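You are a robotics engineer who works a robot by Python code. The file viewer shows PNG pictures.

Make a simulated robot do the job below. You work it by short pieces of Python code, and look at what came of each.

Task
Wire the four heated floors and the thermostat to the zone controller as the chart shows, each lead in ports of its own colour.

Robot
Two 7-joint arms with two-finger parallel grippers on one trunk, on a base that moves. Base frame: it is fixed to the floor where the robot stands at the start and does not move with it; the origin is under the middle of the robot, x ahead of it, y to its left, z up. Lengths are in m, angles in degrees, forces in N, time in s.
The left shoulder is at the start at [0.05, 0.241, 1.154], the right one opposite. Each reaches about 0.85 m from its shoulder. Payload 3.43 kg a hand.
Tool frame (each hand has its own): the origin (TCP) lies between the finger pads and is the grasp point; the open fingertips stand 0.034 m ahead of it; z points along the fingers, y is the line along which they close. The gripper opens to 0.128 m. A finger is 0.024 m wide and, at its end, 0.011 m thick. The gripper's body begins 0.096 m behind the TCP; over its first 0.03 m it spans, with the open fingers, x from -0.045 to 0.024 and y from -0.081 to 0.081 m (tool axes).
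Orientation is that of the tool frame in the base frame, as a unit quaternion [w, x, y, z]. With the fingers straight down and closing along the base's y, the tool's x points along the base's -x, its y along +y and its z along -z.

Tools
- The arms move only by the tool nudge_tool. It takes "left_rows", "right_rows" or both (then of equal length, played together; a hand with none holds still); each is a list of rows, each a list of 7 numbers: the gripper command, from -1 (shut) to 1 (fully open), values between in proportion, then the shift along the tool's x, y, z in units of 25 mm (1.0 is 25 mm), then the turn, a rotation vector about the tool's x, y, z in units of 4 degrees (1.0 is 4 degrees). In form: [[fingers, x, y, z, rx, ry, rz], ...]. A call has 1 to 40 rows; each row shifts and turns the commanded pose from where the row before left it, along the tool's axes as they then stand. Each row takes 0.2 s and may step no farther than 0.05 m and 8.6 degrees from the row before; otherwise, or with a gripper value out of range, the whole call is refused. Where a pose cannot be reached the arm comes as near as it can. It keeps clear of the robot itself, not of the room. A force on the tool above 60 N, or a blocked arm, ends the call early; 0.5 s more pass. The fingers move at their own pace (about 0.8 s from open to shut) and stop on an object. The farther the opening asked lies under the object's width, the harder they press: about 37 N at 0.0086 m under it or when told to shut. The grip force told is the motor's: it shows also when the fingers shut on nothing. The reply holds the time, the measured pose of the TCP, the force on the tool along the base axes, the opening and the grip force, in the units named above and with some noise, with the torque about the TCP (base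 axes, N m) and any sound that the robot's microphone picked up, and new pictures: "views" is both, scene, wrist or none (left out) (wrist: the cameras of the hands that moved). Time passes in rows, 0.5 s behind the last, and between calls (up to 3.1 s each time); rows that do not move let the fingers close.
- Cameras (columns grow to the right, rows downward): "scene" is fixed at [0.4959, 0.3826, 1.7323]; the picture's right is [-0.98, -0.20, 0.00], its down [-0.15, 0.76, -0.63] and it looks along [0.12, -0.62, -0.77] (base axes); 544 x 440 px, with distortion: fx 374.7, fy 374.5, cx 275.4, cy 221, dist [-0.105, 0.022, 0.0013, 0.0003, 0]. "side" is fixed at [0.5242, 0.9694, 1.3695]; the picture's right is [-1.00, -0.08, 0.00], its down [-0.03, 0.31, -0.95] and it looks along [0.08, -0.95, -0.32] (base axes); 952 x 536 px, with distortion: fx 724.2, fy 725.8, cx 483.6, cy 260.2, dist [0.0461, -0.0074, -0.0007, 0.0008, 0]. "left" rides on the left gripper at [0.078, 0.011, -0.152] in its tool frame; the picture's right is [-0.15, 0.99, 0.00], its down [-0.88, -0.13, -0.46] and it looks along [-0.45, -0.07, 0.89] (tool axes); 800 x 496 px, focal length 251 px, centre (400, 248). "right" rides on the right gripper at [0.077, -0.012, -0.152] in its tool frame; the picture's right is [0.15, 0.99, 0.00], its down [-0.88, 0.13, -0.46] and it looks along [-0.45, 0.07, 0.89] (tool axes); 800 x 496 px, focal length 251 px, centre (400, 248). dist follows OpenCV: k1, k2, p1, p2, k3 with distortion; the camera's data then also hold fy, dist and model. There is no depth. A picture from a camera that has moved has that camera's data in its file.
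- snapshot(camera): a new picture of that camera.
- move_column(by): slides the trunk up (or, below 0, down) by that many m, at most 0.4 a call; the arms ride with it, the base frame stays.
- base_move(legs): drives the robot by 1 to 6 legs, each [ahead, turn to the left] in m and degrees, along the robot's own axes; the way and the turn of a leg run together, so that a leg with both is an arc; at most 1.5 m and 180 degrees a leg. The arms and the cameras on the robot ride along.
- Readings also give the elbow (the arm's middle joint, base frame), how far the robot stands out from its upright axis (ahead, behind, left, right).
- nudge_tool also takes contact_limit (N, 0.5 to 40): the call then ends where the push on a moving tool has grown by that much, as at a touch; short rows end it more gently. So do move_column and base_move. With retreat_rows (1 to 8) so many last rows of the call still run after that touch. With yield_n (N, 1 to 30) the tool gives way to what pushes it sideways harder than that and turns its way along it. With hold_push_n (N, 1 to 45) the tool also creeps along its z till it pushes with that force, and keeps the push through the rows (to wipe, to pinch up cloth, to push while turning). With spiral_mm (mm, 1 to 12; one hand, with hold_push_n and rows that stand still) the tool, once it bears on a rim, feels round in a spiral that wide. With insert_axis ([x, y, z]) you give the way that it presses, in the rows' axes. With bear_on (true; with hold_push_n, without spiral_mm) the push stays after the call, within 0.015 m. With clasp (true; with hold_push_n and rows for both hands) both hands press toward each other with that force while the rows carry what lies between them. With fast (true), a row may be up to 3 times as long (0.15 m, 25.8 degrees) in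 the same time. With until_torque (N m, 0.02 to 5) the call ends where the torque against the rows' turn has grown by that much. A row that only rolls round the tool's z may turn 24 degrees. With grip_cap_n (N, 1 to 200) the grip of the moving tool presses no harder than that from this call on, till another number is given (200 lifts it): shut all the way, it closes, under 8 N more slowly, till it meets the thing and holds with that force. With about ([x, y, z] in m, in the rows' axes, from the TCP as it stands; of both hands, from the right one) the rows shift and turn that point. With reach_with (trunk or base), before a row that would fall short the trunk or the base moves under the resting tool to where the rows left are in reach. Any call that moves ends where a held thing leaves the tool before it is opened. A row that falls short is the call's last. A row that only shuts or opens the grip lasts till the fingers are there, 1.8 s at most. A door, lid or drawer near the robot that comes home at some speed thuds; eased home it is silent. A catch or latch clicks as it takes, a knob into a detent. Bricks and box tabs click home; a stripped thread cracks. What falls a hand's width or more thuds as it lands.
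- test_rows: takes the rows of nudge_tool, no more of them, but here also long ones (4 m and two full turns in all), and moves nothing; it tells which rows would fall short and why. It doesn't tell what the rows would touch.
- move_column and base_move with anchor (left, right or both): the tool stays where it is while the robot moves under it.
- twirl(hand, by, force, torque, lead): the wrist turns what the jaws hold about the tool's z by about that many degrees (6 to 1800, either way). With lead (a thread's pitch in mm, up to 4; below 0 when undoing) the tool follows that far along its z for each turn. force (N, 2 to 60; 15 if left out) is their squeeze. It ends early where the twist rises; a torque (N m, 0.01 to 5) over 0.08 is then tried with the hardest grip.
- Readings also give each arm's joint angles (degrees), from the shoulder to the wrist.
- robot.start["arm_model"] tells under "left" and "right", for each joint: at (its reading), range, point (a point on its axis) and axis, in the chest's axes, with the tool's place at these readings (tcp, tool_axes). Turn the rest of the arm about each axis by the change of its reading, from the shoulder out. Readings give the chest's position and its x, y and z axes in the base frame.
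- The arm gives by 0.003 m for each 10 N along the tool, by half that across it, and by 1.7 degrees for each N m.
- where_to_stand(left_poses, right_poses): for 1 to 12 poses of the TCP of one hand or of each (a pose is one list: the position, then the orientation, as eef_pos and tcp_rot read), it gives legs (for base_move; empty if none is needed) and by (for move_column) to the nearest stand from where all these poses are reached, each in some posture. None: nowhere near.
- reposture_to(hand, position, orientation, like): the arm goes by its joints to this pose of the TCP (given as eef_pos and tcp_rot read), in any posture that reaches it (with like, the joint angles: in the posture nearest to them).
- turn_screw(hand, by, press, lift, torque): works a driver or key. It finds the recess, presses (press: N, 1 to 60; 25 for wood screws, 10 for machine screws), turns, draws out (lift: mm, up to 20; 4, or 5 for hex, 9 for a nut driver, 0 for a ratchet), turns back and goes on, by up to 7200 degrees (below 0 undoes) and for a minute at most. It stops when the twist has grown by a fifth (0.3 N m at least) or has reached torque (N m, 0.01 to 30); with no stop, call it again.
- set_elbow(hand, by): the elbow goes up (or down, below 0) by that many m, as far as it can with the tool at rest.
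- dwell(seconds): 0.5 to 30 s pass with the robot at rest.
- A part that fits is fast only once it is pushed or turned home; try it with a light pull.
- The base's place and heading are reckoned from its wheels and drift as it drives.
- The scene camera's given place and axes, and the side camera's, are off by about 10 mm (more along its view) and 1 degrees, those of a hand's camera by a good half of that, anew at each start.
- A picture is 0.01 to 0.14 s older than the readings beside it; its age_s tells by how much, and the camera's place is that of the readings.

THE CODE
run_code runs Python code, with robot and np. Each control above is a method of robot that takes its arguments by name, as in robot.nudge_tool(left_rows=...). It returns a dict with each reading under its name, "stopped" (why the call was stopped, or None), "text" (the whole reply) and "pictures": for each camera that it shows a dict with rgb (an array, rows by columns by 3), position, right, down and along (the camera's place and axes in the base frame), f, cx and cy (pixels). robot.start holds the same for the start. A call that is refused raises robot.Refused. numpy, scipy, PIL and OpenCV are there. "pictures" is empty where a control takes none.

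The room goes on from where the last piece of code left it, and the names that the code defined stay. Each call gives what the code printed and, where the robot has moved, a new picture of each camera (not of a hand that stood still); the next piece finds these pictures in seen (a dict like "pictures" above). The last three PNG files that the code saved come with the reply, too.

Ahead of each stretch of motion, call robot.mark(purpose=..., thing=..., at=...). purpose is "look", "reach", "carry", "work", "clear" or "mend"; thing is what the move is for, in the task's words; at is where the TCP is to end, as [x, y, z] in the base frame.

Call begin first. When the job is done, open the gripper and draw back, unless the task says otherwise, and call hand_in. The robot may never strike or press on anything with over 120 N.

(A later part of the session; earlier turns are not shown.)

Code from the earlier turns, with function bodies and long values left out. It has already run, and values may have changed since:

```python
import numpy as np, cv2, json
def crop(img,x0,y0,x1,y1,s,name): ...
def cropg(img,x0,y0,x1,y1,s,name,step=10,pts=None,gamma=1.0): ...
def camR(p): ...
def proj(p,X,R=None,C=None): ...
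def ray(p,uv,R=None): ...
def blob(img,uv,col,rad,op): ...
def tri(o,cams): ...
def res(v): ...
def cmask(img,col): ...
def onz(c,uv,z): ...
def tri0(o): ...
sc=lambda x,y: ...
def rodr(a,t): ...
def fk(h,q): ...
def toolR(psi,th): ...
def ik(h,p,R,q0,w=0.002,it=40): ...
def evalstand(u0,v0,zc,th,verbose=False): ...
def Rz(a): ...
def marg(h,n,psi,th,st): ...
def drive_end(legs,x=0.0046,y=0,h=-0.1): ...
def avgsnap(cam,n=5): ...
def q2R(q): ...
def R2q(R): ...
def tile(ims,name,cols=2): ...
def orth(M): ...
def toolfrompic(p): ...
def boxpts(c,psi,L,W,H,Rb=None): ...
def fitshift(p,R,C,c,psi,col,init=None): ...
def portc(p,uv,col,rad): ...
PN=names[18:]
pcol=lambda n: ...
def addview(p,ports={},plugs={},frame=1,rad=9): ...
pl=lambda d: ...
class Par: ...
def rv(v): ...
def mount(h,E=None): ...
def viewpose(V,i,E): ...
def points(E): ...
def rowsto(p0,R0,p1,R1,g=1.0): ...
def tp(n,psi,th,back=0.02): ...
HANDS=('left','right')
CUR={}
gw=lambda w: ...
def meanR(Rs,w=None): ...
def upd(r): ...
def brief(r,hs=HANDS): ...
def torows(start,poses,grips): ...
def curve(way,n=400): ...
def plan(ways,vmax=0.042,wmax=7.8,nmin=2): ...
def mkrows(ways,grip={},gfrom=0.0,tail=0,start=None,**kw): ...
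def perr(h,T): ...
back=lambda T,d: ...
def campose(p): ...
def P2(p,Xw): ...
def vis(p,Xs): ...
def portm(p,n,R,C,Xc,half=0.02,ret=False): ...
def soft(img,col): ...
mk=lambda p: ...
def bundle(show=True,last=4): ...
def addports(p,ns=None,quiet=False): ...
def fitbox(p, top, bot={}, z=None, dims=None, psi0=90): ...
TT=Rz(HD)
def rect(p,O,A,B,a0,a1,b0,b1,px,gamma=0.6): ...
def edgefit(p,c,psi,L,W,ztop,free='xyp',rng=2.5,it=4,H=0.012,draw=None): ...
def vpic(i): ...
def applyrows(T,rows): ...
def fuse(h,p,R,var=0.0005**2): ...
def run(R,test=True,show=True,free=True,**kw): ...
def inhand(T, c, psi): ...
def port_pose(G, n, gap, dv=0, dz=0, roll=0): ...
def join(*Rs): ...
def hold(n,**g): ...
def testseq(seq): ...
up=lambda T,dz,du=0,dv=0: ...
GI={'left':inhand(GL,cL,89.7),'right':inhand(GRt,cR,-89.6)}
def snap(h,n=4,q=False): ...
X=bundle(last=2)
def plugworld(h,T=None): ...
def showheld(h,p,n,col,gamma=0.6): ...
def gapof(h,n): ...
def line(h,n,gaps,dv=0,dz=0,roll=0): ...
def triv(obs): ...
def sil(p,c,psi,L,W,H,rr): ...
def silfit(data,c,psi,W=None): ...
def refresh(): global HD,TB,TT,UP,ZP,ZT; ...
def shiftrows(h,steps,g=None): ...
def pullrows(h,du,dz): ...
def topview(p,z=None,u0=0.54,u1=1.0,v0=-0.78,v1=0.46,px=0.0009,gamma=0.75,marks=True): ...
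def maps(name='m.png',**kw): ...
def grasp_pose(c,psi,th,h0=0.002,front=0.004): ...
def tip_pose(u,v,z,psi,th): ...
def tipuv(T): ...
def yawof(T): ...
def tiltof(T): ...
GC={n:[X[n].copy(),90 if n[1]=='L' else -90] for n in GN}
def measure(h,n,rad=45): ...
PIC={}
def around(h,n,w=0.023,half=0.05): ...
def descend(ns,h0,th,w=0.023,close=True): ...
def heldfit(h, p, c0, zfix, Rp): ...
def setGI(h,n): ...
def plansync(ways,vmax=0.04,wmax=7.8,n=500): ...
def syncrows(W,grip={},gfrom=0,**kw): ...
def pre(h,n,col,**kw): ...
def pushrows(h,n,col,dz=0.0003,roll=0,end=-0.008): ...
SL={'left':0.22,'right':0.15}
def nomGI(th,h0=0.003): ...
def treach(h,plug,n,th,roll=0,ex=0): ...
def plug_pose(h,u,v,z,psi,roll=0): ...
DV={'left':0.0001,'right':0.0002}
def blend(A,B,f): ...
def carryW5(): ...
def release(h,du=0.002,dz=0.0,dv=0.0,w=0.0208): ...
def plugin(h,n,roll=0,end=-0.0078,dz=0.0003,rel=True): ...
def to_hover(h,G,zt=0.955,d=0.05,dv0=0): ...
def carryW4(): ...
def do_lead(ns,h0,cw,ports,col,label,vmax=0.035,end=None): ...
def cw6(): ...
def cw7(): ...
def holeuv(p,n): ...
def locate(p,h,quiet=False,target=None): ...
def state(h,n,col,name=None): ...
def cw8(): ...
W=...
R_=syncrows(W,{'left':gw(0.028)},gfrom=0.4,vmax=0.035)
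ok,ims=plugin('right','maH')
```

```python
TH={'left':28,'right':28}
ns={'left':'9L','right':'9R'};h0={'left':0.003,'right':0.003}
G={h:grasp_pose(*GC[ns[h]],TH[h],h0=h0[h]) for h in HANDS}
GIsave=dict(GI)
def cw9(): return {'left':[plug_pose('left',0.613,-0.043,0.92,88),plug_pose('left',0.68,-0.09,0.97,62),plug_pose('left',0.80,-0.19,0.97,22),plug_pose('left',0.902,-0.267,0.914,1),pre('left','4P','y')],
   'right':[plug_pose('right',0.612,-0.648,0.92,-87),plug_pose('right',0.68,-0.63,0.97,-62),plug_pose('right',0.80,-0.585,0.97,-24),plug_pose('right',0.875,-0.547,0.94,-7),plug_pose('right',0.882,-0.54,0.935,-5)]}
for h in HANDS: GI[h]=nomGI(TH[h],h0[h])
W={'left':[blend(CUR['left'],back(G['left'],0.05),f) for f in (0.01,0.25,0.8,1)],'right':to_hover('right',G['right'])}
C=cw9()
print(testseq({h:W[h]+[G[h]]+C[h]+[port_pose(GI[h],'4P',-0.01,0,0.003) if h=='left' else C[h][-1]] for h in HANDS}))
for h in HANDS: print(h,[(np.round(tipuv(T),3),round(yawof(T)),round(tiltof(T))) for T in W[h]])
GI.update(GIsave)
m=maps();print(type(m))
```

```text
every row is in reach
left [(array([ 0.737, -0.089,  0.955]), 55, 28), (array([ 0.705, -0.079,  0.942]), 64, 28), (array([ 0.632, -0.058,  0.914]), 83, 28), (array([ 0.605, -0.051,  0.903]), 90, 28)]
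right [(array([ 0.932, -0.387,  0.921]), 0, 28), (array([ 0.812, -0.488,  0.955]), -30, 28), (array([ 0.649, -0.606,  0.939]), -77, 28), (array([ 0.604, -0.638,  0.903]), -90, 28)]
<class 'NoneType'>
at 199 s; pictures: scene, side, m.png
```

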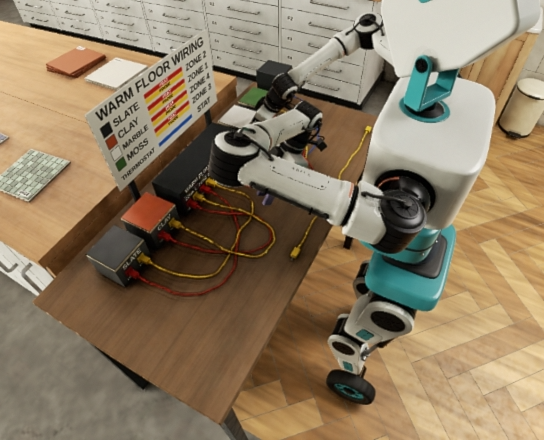

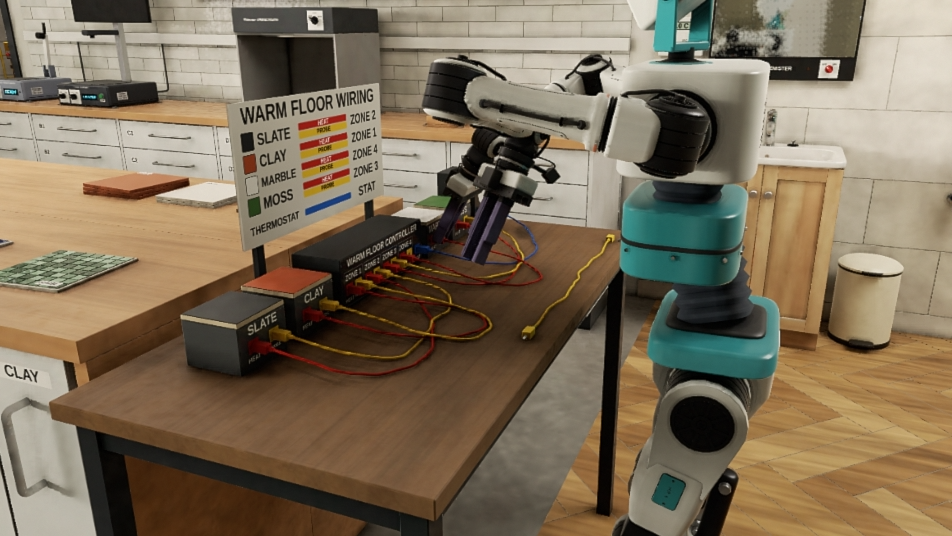

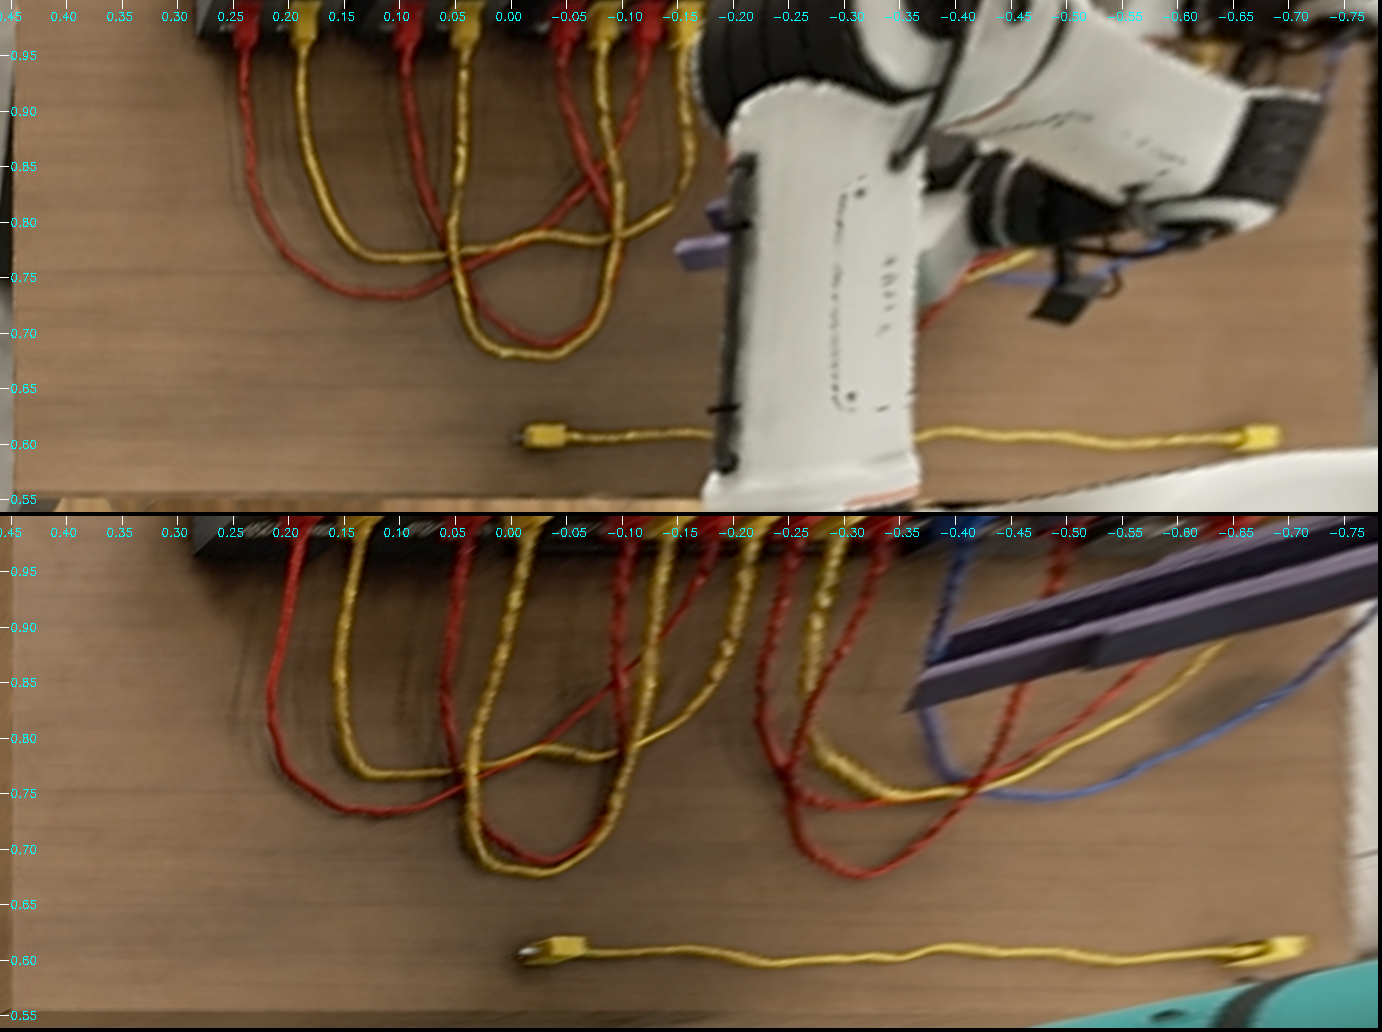

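```python
R_=syncrows(W,{'left':gw(0.028),'right':gw(0.028)},gfrom=0.35,vmax=0.035)
robot.mark(purpose='reach',thing='yellow lead for Marble PROBE, both plugs',at=[float(x) for x in G['left'][0]])
r=run(R_)
ims=[measure(h,ns[h]) for h in HANDS]+[around(h,ns[h]) for h in HANDS]
tile(ims,'a.png',2)
```

```text
left reading-pred [-0.2 -1.9 -0.2] [ 0.28  0.05 -0.11]
   right reading-pred [1.2 0.6 0.8] [-0.01  0.41  0.21]
t 202.1 stopped None {"left joints allow a turn about the tool's z of": [190.0, -150.0], "right joints allow a turn about the tool's z of": [200.0, -130.0]}
  left uvz [ 0.6047 -0.0691  0.9329] F [0.  0.  0.3] w 0.0277 g 0.0 q [96.9, 8.1, -111.5, 120.8, -84.7, 95.4, 19.8]
  right uvz [ 0.6052 -0.6216  0.9339] F [-0.6 -0.1  0.3] w 0.0276 g 0.1 q [106.6, 89.2, -127.0, 140.1, -121.9, 99.9, -36.1]
left pic-est [ 1.2 -0.6  0.2] [0.13 0.03 0.18]
left no ports seen
9L [ 0.6055 -0.0314  0.8573] psi 89.9 moved [ 0.6 -4.2] rms 0.35
right pic-est [-2.1 -0.3 -0.5] [-0.14 -0.   -0.21]
right no ports seen
9R [ 0.6054 -0.6596  0.8573] psi -89.9 moved [1.4 2.6] rms 0.35
at 202 s; pictures: scene, right, left, side, a.png
```

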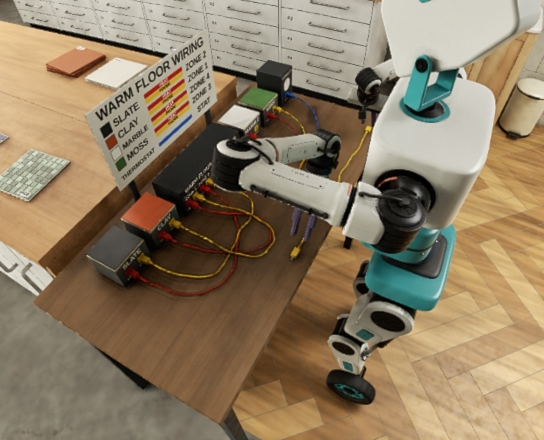

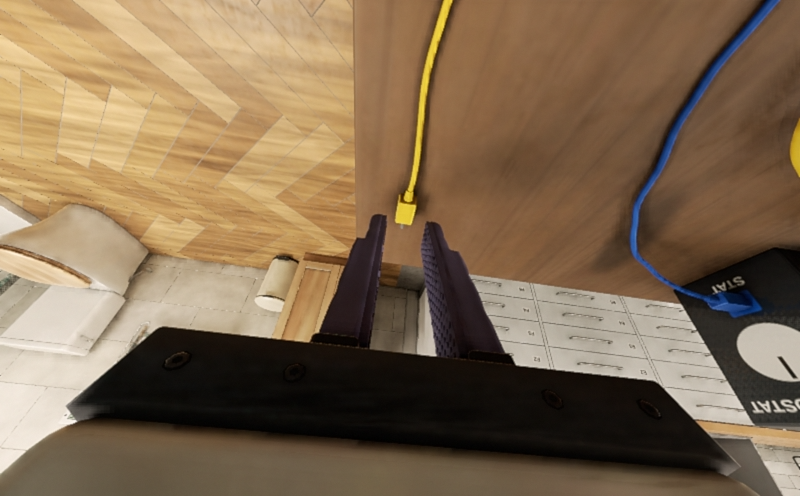

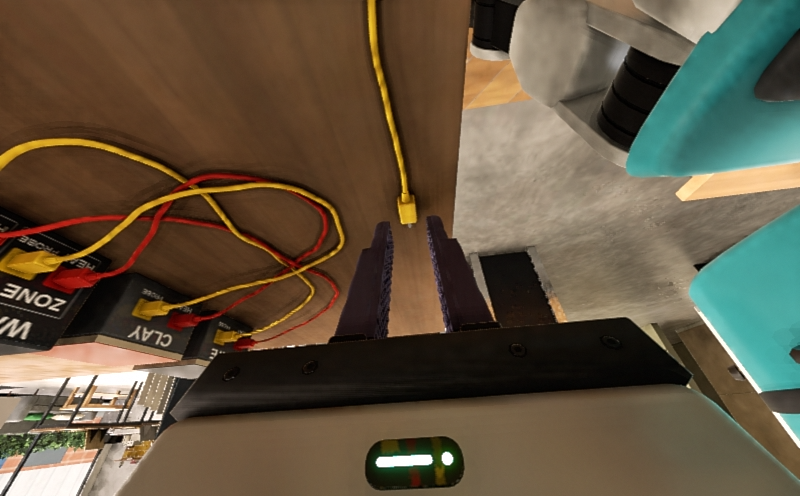

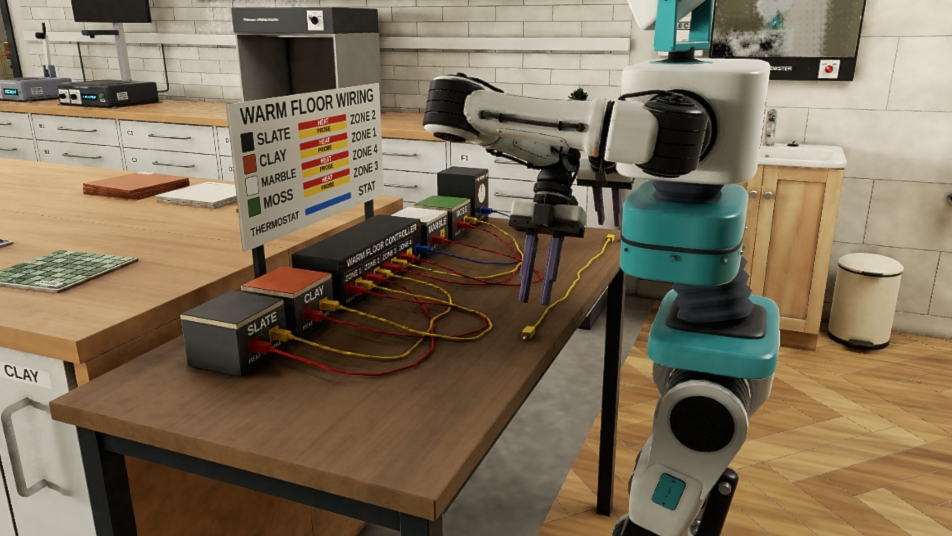

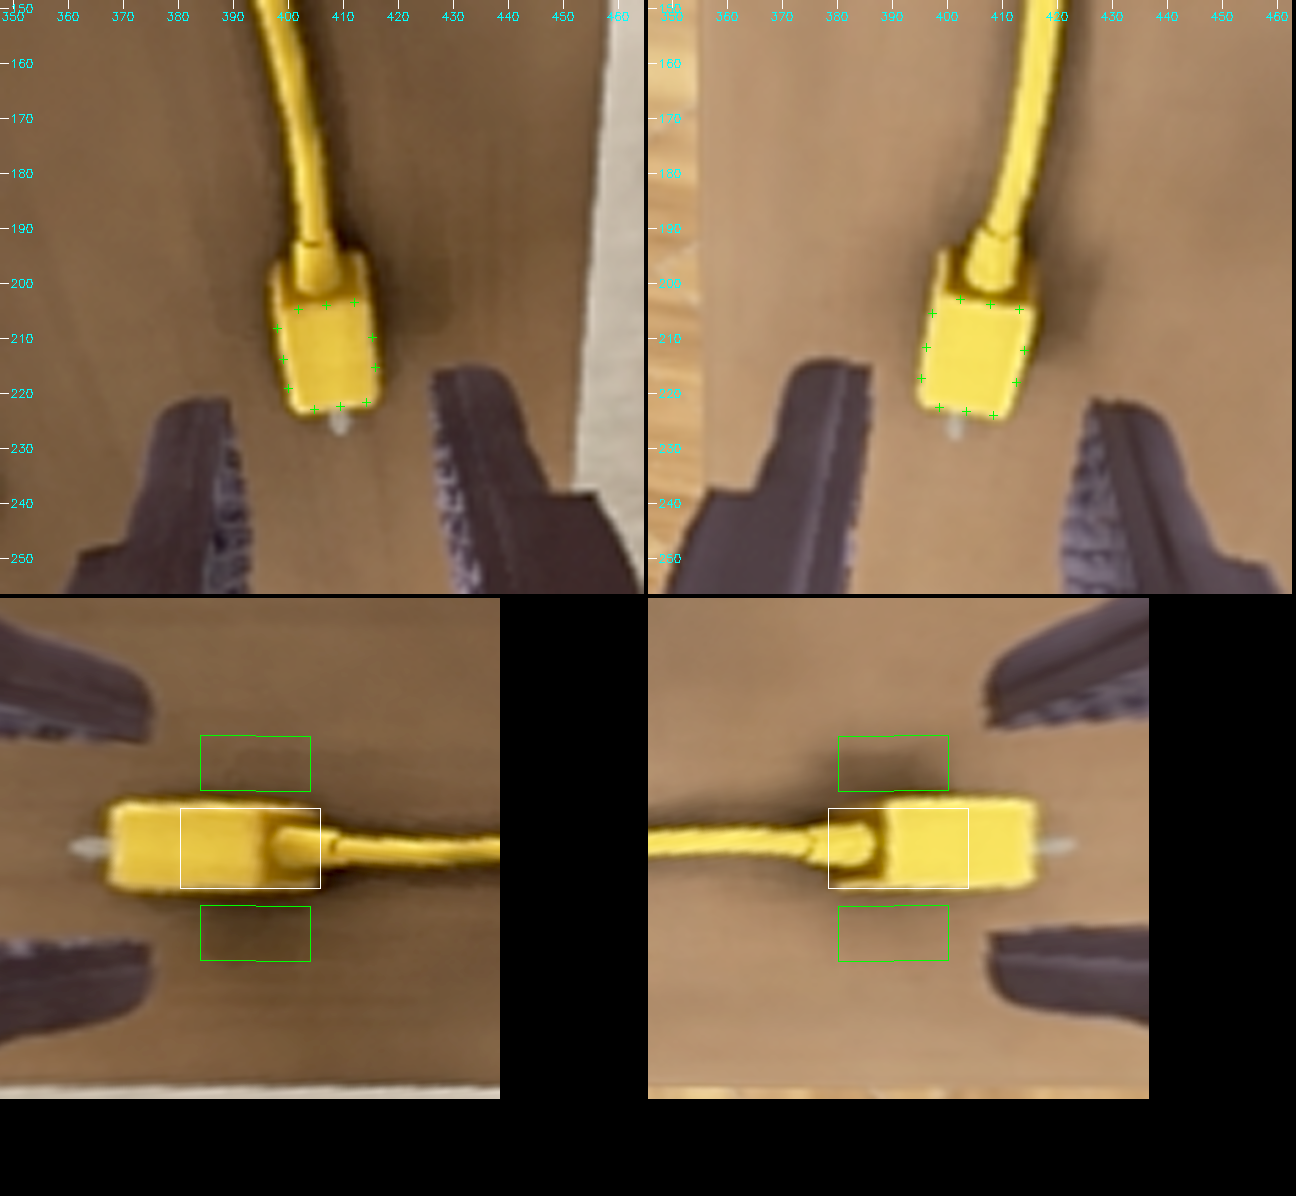

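```python
ims=do_lead(ns,h0,cw9,{'left':'4P'},'y','yellow lead for Marble PROBE to Zone 4');tile(ims,'a.png',2)
```

```text
every row is in reach
   left reading-pred [0.3 0.1 0.5] [-0.27 -0.13  0.09]
   right reading-pred [-0.6 -1.8  1. ] [-0.11 -0.14 -0.04]
t 204.3 stopped None {"left joints allow a turn about the tool's z of": [190.0, -150.0], "right joints allow a turn about the tool's z of": [200.0, -130.0]}
  left uvz [ 0.6057 -0.0479  0.8894] F [-0.6 -0.1  0. ] w 0.0149 g 37.2 q [92.8, 10.6, -117.8, 121.4, -92.6, 91.5, 19.7]
  right uvz [ 0.6048 -0.6449  0.8899] F [ 0.  -0.5  0.3] w 0.0149 g 36.9 q [100.4, 89.9, -130.6, 135.1, -130.0, 91.4, -36.7]
left no ports seen
left in hand [-0.0002  0.      0.036 ] side 0.0 edges 1.9 24 0.6 67 tilt 27.9 K 3.1
right no ports seen
right in hand [0.0004 0.     0.0362] side 0.4 edges 1.1 23 1.0 64 tilt 28.1 K 3.5
rows 18 sep [0.582 0.579 0.572 0.558 0.543 0.526 0.507 0.487 0.464 0.44  0.416 0.393 0.369 0.34  0.312 0.29  0.279 0.277 0.277]
   left reading-pred [1.  0.5 0.1] [ 0.1   0.28 -0.05]
   right reading-pred [-0.2 -2.   0.3] [ 0.06  0.01 -0.36]
t 208.4 stopped None {"left joints allow a turn about the tool's z of": [70.0, -290.0], "right joints allow a turn about the tool's z of": [300.0, -50.0]}
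  left uvz [ 0.9119 -0.2676  0.9226] F [-0.4  0.2 -0.2] w 0.0149 g 37.2 q [91.8, -9.3, -111.3, 63.5, -107.0, 64.4, -99.5]
  right uvz [ 0.8651 -0.5405  0.9674] F [-0.3 -0.2 -0.2] w 0.0149 g 36.4 q [100.3, 69.5, -110.6, 110.1, -113.2, 60.3, -125.4]
left located by ['maP', '4P'] shift [ 0.3 -0.4  0.1] [ 0.05 -0.01 -0.03] rms 0.29
left 4P gap,dv,dz [23.2 -0.   0.3] rot [ 0.1  0.3 -0.1]
at 208 s; pictures: scene, right, left, side, a.png
```

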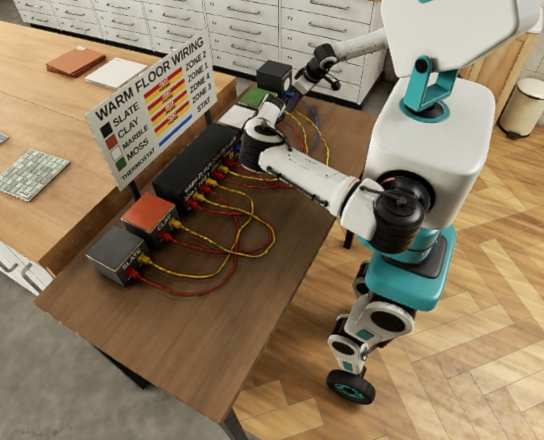

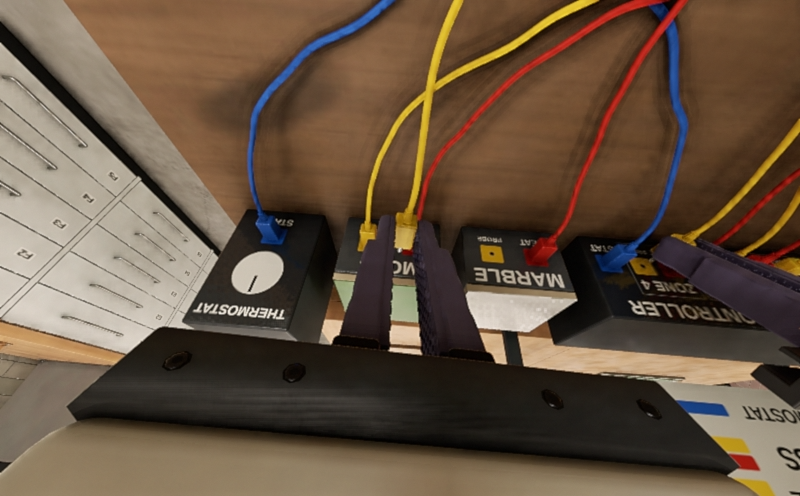

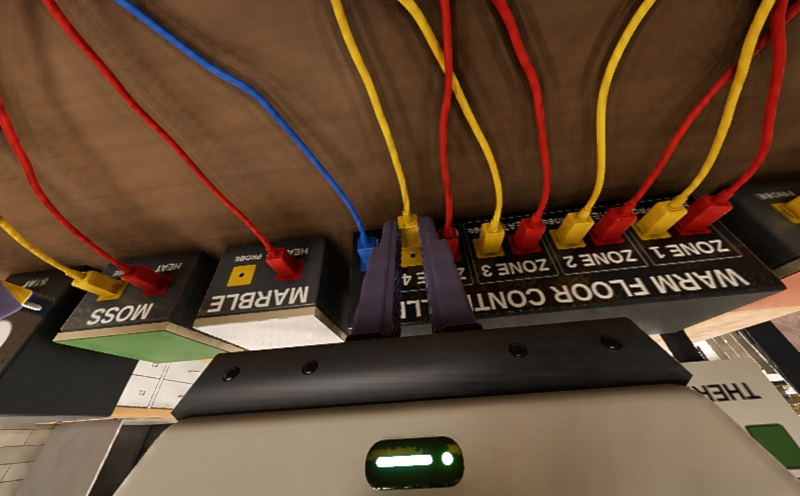

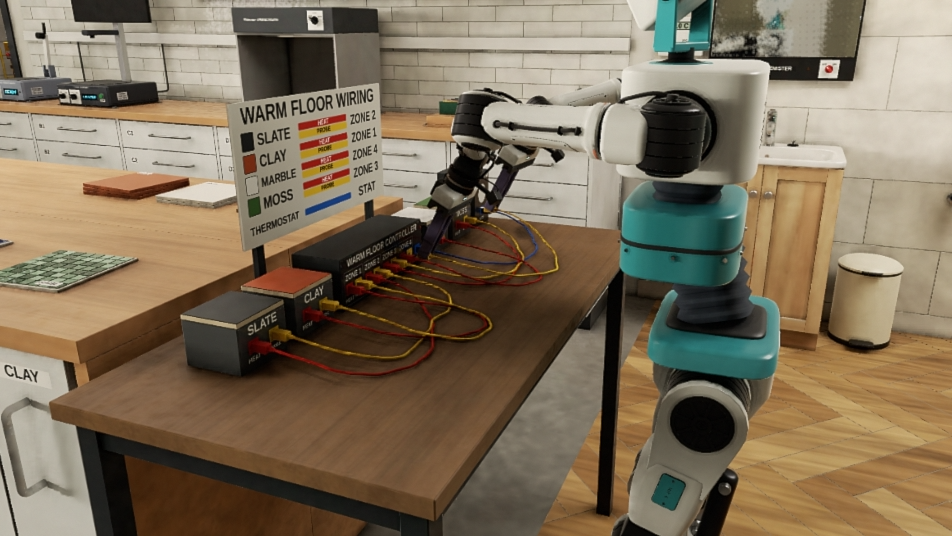

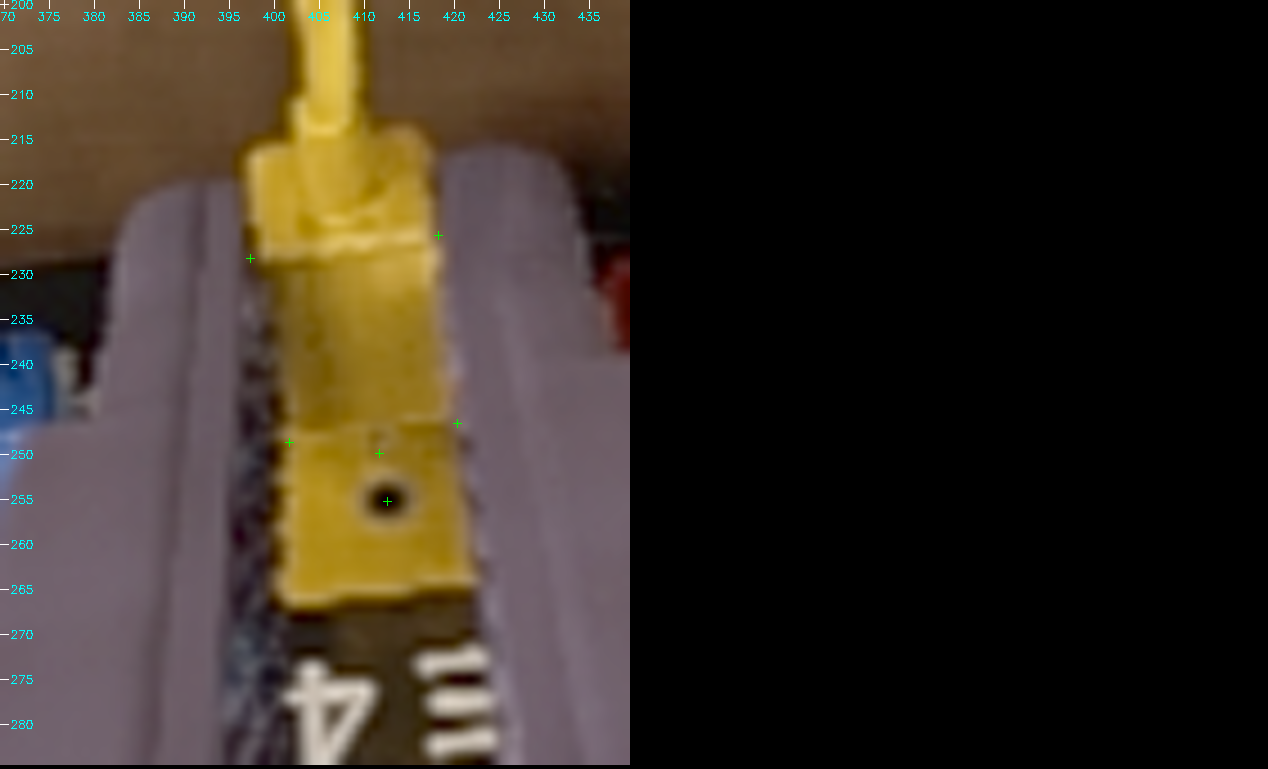

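```python
ok,ims=plugin('left','4P',end=-0.0088,dz=0.0);tile(ims,'a.png',2)
```

```text
t 211.9 stopped None {"left joints allow a turn about the tool's z of": [60.0, -290.0], 'heard': 'snap'}
  left uvz [ 0.9348 -0.2677  0.9228] F [-15.1   3.5   0.3] w 0.0149 g 37.1 q [90.0, -11.8, -110.3, 54.1, -104.4, 63.6, -107.1]
left located by ['maP'] shift [-0.3 -0.6  0.4] [-0.03 -0.   -0.02] rms 0.16
left 4P gap,dv,dz [ 1.  -0.2  0.5] rot [ 0.1  1.1 -0. ]
t 213.2 stopped None {"left joints allow a turn about the tool's z of": [70.0, -300.0]}
  left uvz [ 0.9323 -0.2678  0.9203] F [ 3.6 -2.3  2.8] w 0.0149 g 36.5 q [90.6, -10.6, -111.2, 57.8, -106.8, 62.6, -103.5]
left located by ['maP'] shift [ 0.4 -0.   1.8] [-0.05 -0.02  0.03] rms 0.22
left 4P gap,dv,dz [1.4 0.2 0.3] rot [-0.3 -0.6 -0.1]
t 214.1 stopped None {"left joints allow a turn about the tool's z of": [70.0, -290.0]}
  left uvz [ 0.9325 -0.2684  0.9211] F [ 0.1 -1.4 -0.4] w 0.0209 g 0.0 q [90.3, -11.1, -110.9, 56.4, -105.9, 63.1, -104.7]
OK 4P
at 214 s; pictures: scene, left, side, a.png
```

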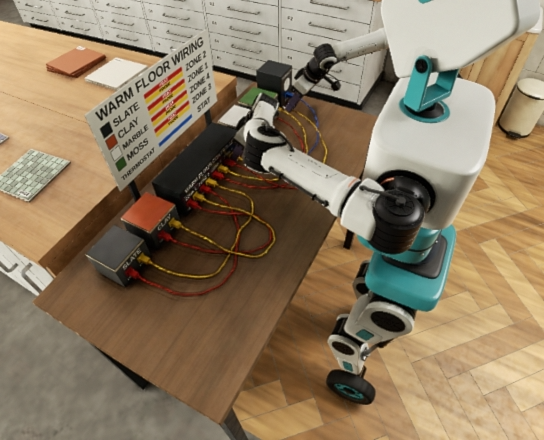

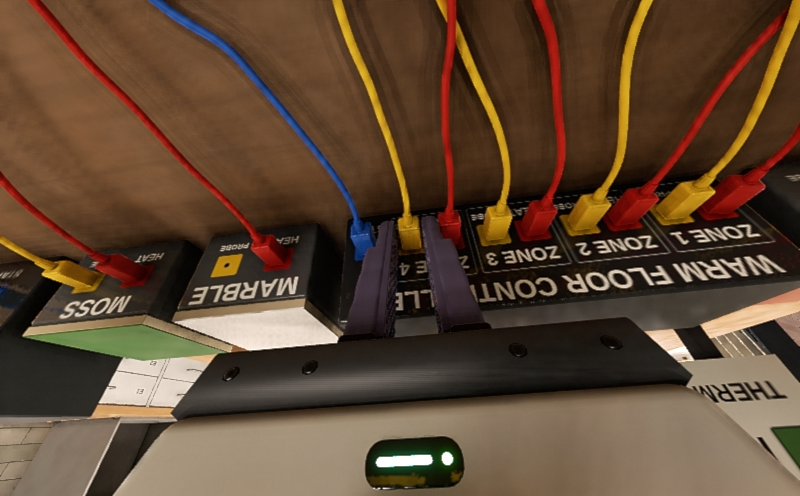

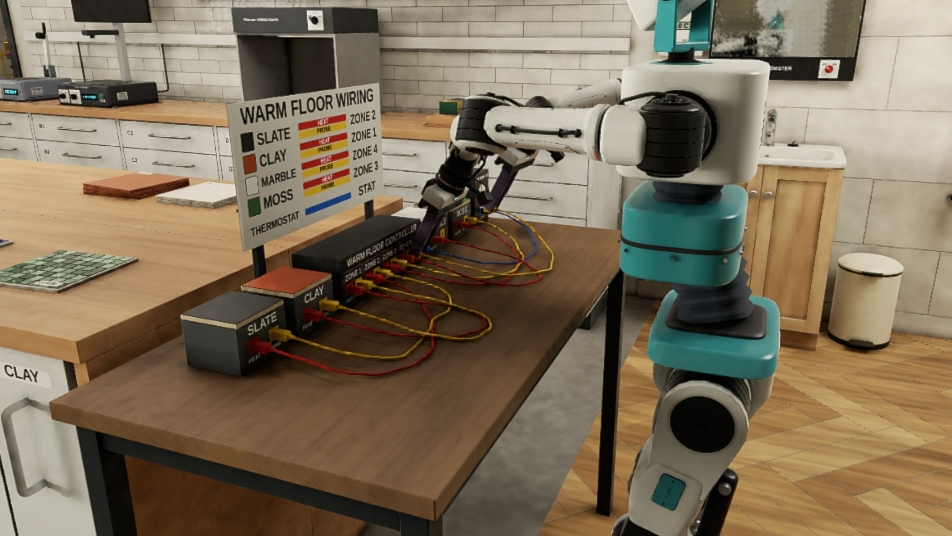

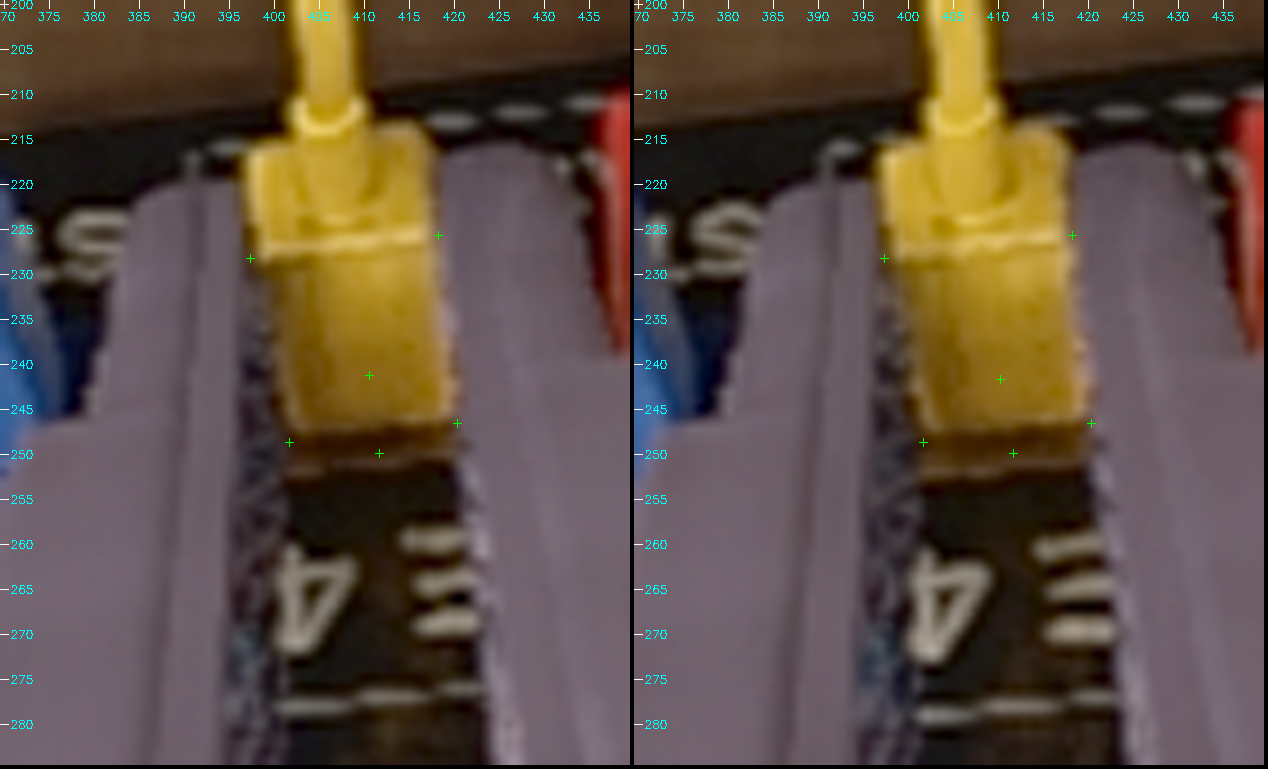

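```python
W={'left':[up(CUR['left'],0.03,-0.016),tip_pose(0.86,-0.20,0.965,5,28),tip_pose(0.78,-0.06,1.0,10,28)],'right':[plug_pose('right',0.884,-0.53,0.936,-4),plug_pose('right',0.900,-0.449,0.92,0),pre('right','maP','y')]}
R_=syncrows(W,{'left':1.0},gfrom=0.55,vmax=0.035)
po=[CUR['left']]
for row in R_['left_rows']: po.append(applyrows(po[-1],[row]));print(row[0],np.round(tipuv(po[-1]),3))
robot.mark(purpose='carry',thing='yellow plug to Marble PROBE',at=[float(x) for x in W['right'][-1][0]])
r=run(R_)
tile([state('right','maP','y')],'a.png',1)
```

```text
-0.675 [ 0.944 -0.268  0.9  ]
-0.675 [ 0.935 -0.268  0.918]
-0.675 [ 0.914 -0.26   0.936]
-0.675 [ 0.893 -0.24   0.949]
-0.675 [ 0.873 -0.217  0.959]
-0.675 [ 0.854 -0.193  0.968]
-0.675 [ 0.836 -0.168  0.977]
1.0 [ 0.82  -0.142  0.985]
1.0 [ 0.804 -0.114  0.991]
1.0 [ 0.791 -0.088  0.996]
1.0 [ 0.784 -0.069  0.999]
1.0 [ 0.78 -0.06  1.  ]
   left reading-pred [ 0.2 -0.8 -1.8] [-0.24 -0.1   0.17]
   right reading-pred [-0.2  0.2  1.4] [-0.11 -0.01  0.11]
t 217.1 stopped None {"left joints allow a turn about the tool's z of": [100.0, -260.0], "right joints allow a turn about the tool's z of": [340.0, -60.0]}
  left uvz [ 0.7645 -0.0636  1.0282] F [-0.8  0.1  0. ] w 0.1274 g 0.0 q [112.6, 31.5, -108.9, 127.1, -106.3, 79.7, -73.5]
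  right uvz [ 0.9109 -0.4389  0.9243] F [ 0.3 -0.4 -0.5] w 0.0149 g 36.7 q [93.9, 50.4, -111.1, 100.7, -117.1, 56.2, -117.3]
right located by ['maP'] shift [ 0.5 -0.8  1.2] [-0.01 -0.02 -0.01] rms 0.29
right maP gap,dv,dz [23.6 -0.8  2.6] rot [-0.1 -0.   0. ]
at 217 s; pictures: scene, right, left, side, a.png
```

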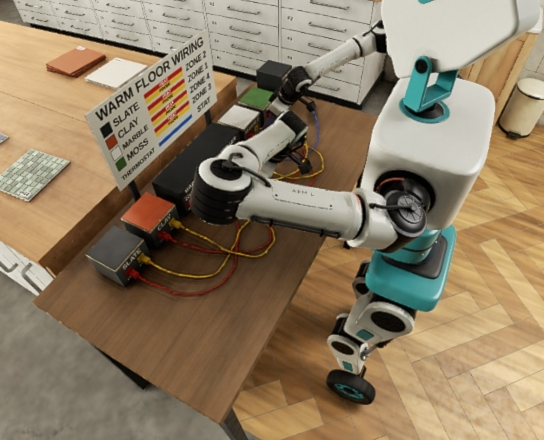

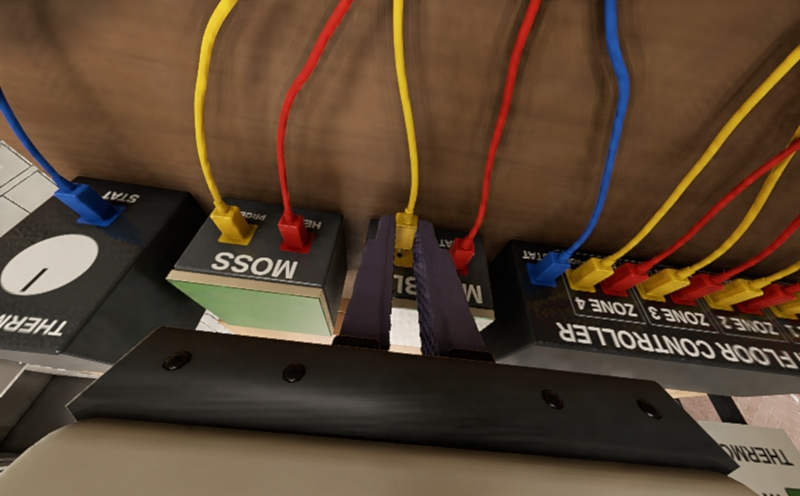

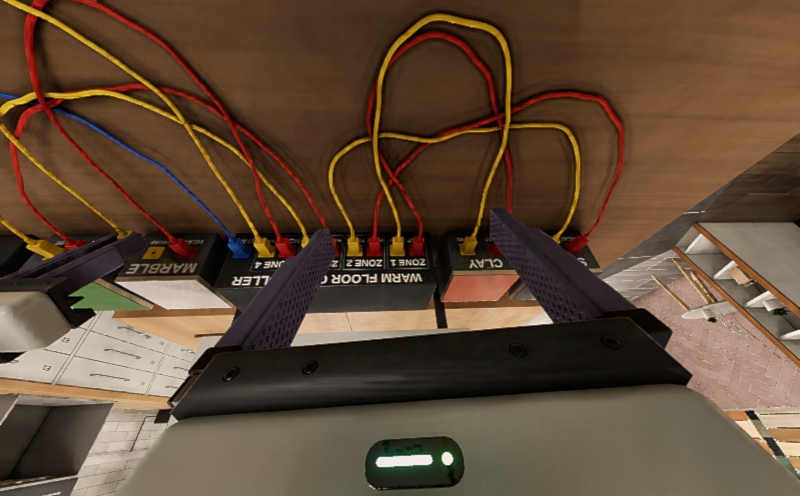

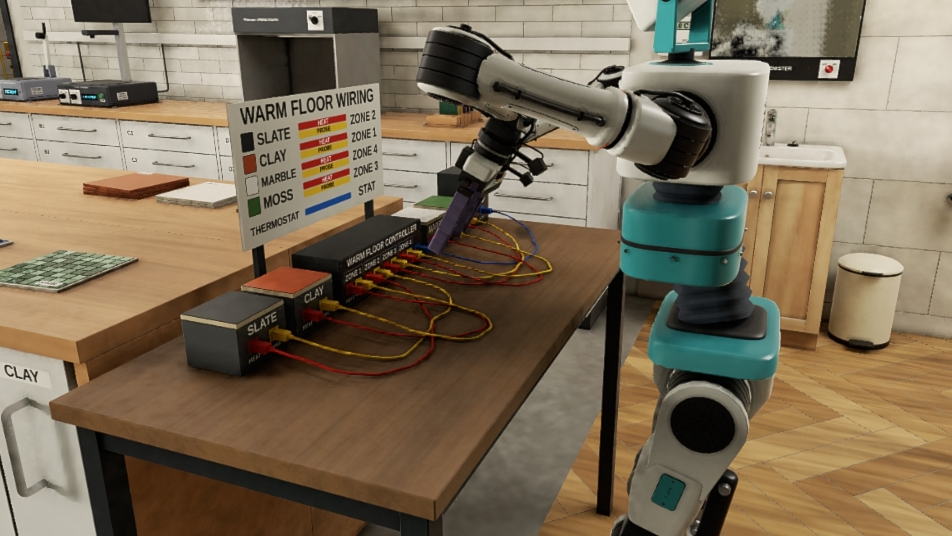

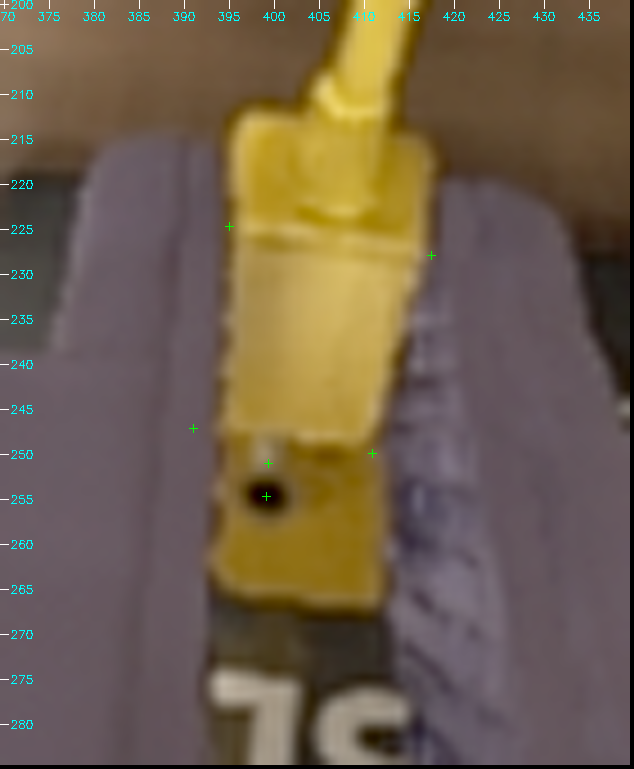

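```python
Rm,tm=mount('right')
L=[]
for i in range(12):
    q=robot.snapshot(camera='right');p=q['pictures']['right']
    L.append(np.r_[TT.T@np.array(p['position']), TT.T@np.array(q['right_eef_pos']) if 'right_eef_pos' in q else [0,0,0]])
print(np.round(L,4)); print(TT.T@CUR['right'][0], TT.T@(CUR['right'][0]+CUR['right'][1]@tm))
```

```text
[[ 0.771  -0.4513  1.0217  0.      0.      0.    ]
 [ 0.771  -0.4513  1.0217  0.      0.      0.    ]
 [ 0.771  -0.4513  1.0217  0.      0.      0.    ]
 [ 0.771  -0.4513  1.0217  0.      0.      0.    ]
 [ 0.771  -0.4513  1.0217  0.      0.      0.    ]
 [ 0.771  -0.4513  1.0217  0.      0.      0.    ]
 [ 0.771  -0.4513  1.0217  0.      0.      0.    ]
 [ 0.771  -0.4513  1.0217  0.      0.      0.    ]
 [ 0.771  -0.4513  1.0217  0.      0.      0.    ]
 [ 0.771  -0.4513  1.0217  0.      0.      0.    ]
 [ 0.771  -0.4513  1.0217  0.      0.      0.    ]
 [ 0.771  -0.4513  1.0217  0.      0.      0.    ]]
[ 0.9115 -0.4399  0.925 ] [ 0.7789 -0.4536  1.0142]
at 217 s; pictures: none, as the robot has not moved
```

```python
found={}
def scan(o,name,d=0):
    if isinstance(o,dict):
        if 'rgb' in o and 'position' in o: found.setdefault(id(o),(name,o));return
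        if d<3:
            for k,v in list(o.items()): scan(v,f'{name}[{k!r}]',d+1)
    elif isinstance(o,(list,tuple)) and d<3 and len(o)<200:
        for i,v in enumerate(o): scan(v,f'{name}[{i}]',d+1)
for k,v in list(globals().items()):
    if not k.startswith('__') and k!='found': scan(v,k)
for name,o in found.values():
    if o['rgb'].shape[1]==800: print(name,o.get('cam'),'tool' in o,np.round(TT.T@np.array(o['position']),3))
print({n:np.round(TT.T@X[n],4) for n in PN}, DV, SL)
```

```text
seen['right'] None False [ 0.771 -0.451  1.022]
seen['left'] None False [ 0.625 -0.076  1.126]
P0['right'] None False [ 0.296 -0.276  1.314]
P0['left'] None False [0.22  0.058 1.374]
S0['left'] left False [0.22  0.058 1.374]
S0['right'] right False [ 0.296 -0.276  1.314]
p None False [ 0.771 -0.451  1.022]
S1['left'] left True [ 0.562 -0.188  1.437]
S1['right'] right True [ 0.544 -0.531  1.376]
VIEWS[6]['p'] left True [0.812 0.006 1.033]
VIEWS[7]['p'] right True [ 0.812 -0.22   1.069]
VIEWS[8]['p'] left True [0.811 0.047 0.994]
VIEWS[9]['p'] right True [ 0.812 -0.283  0.994]
VIEWS[10]['p'] left True [0.783 0.262 1.026]
VIEWS[11]['p'] right True [ 0.784 -0.106  1.025]
pp right True [ 0.812 -0.22   1.069]
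v6 left True [0.812 0.006 1.033]
v7 right True [ 0.812 -0.22   1.069]
v8 left True [0.811 0.047 0.994]
v9 right True [ 0.812 -0.283  0.994]
pa left True [0.804 0.261 1.03 ]
PIC['left'] left True [ 0.793 -0.255  1.017]
PIC['right'] right True [ 0.771 -0.451  1.022]
{'slH': array([0.9659, 0.251 , 0.8903]), 'slP': array([0.9659, 0.2012, 0.8903]), 'clH': array([0.9659, 0.1113, 0.8903]), 'clP': array([0.9659, 0.0614, 0.8903]), '1H': array([ 0.9659, -0.0257,  0.8903]), '1P': array([ 0.9659, -0.0578,  0.8903]), '2H': array([ 0.9659, -0.0962,  0.8903]), '2P': array([ 0.9659, -0.1277,  0.8903]), '3H': array([ 0.9659, -0.1661,  0.8903]), '3P': array([ 0.9659, -0.198 ,  0.8903]), '4H': array([ 0.9659, -0.2361,  0.8903]), '4P': array([ 0.9659, -0.2681,  0.8903]), 'ST': array([ 0.9659, -0.3061,  0.8903]), 'maH': array([ 0.9658, -0.3891,  0.8903]), 'maP': array([ 0.9658, -0.4391,  0.8903]), 'moH': array([ 0.9658, -0.5296,  0.8903]), 'moP': array([ 0.9658, -0.5795,  0.8903]), 'th': array([ 0.9659, -0.6897,  0.8903])} {'left': 0.0001, 'right': 0.0002} {'left': 0.22, 'right': 0.15}
at 217 s; pictures: none, as the robot has not moved
```

```python
p=PIC['right'];ims=[]
for n in ['th','moP','moH','maP','maH','ST']:
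    px=0.0001;hf=0.02
    im=rect(p,X[n],-TT[:,1],np.array([0,0,1.]),-hf,hf,-hf,hf,px,0.6)
    cv2.rectangle(im,(int((hf-0.012)/px),int((hf-0.011)/px)),(int((hf+0.012)/px),int((hf+0.011)/px)),(0,255,0),1)
    cv2.putText(im,n,(5,20),0,0.7,(255,255,255),1);ims.append(im)
tile(ims,'a.png',3)
```

```text
at 217 s; pictures: a.png
```

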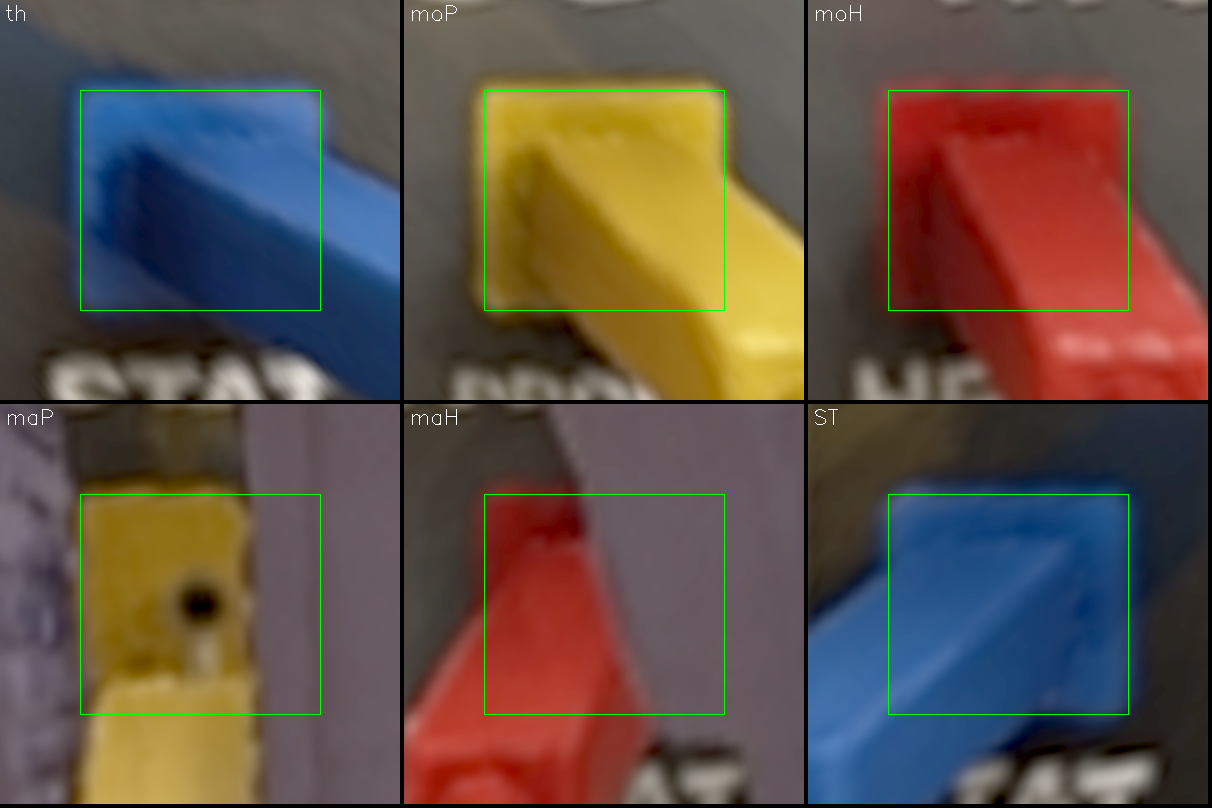

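```python
ok,ims=plugin('right','maP',end=-0.0085,dz=0.0002);tile(ims,'a.png',2)
```

```text
t 220.7 stopped None {"right joints allow a turn about the tool's z of": [310.0, -50.0], 'heard': 'snap'}
  right uvz [ 0.9355 -0.4399  0.9219] F [-19.   -1.4   4.9] w 0.0149 g 37.1 q [93.0, 46.4, -110.0, 93.0, -112.7, 55.5, -122.2]
right no ports seen
right maP gap,dv,dz [ 0.7 -0.7 -0.7] rot [-0.2  1.  -0. ]
t 222.0 stopped None {"right joints allow a turn about the tool's z of": [340.0, -60.0]}
  right uvz [ 0.9345 -0.4379  0.9218] F [ 3.9 -0.8  2.9] w 0.0149 g 37.0 q [92.7, 47.7, -110.2, 95.2, -115.9, 54.6, -119.8]
right no ports seen
right maP gap,dv,dz [ 0.3  1.1 -0.6] rot [ 0.  -0.7  0.1]
t 223.3 stopped None {"right joints allow a turn about the tool's z of": [340.0, -60.0]}
  right uvz [ 0.936  -0.4389  0.9194] F [-0.2 -0.5  0. ] w 0.0205 g 0.1 q [92.6, 47.3, -110.1, 94.3, -114.6, 54.6, -120.8]
OK maP
at 223 s; pictures: scene, right, side, a.png
```

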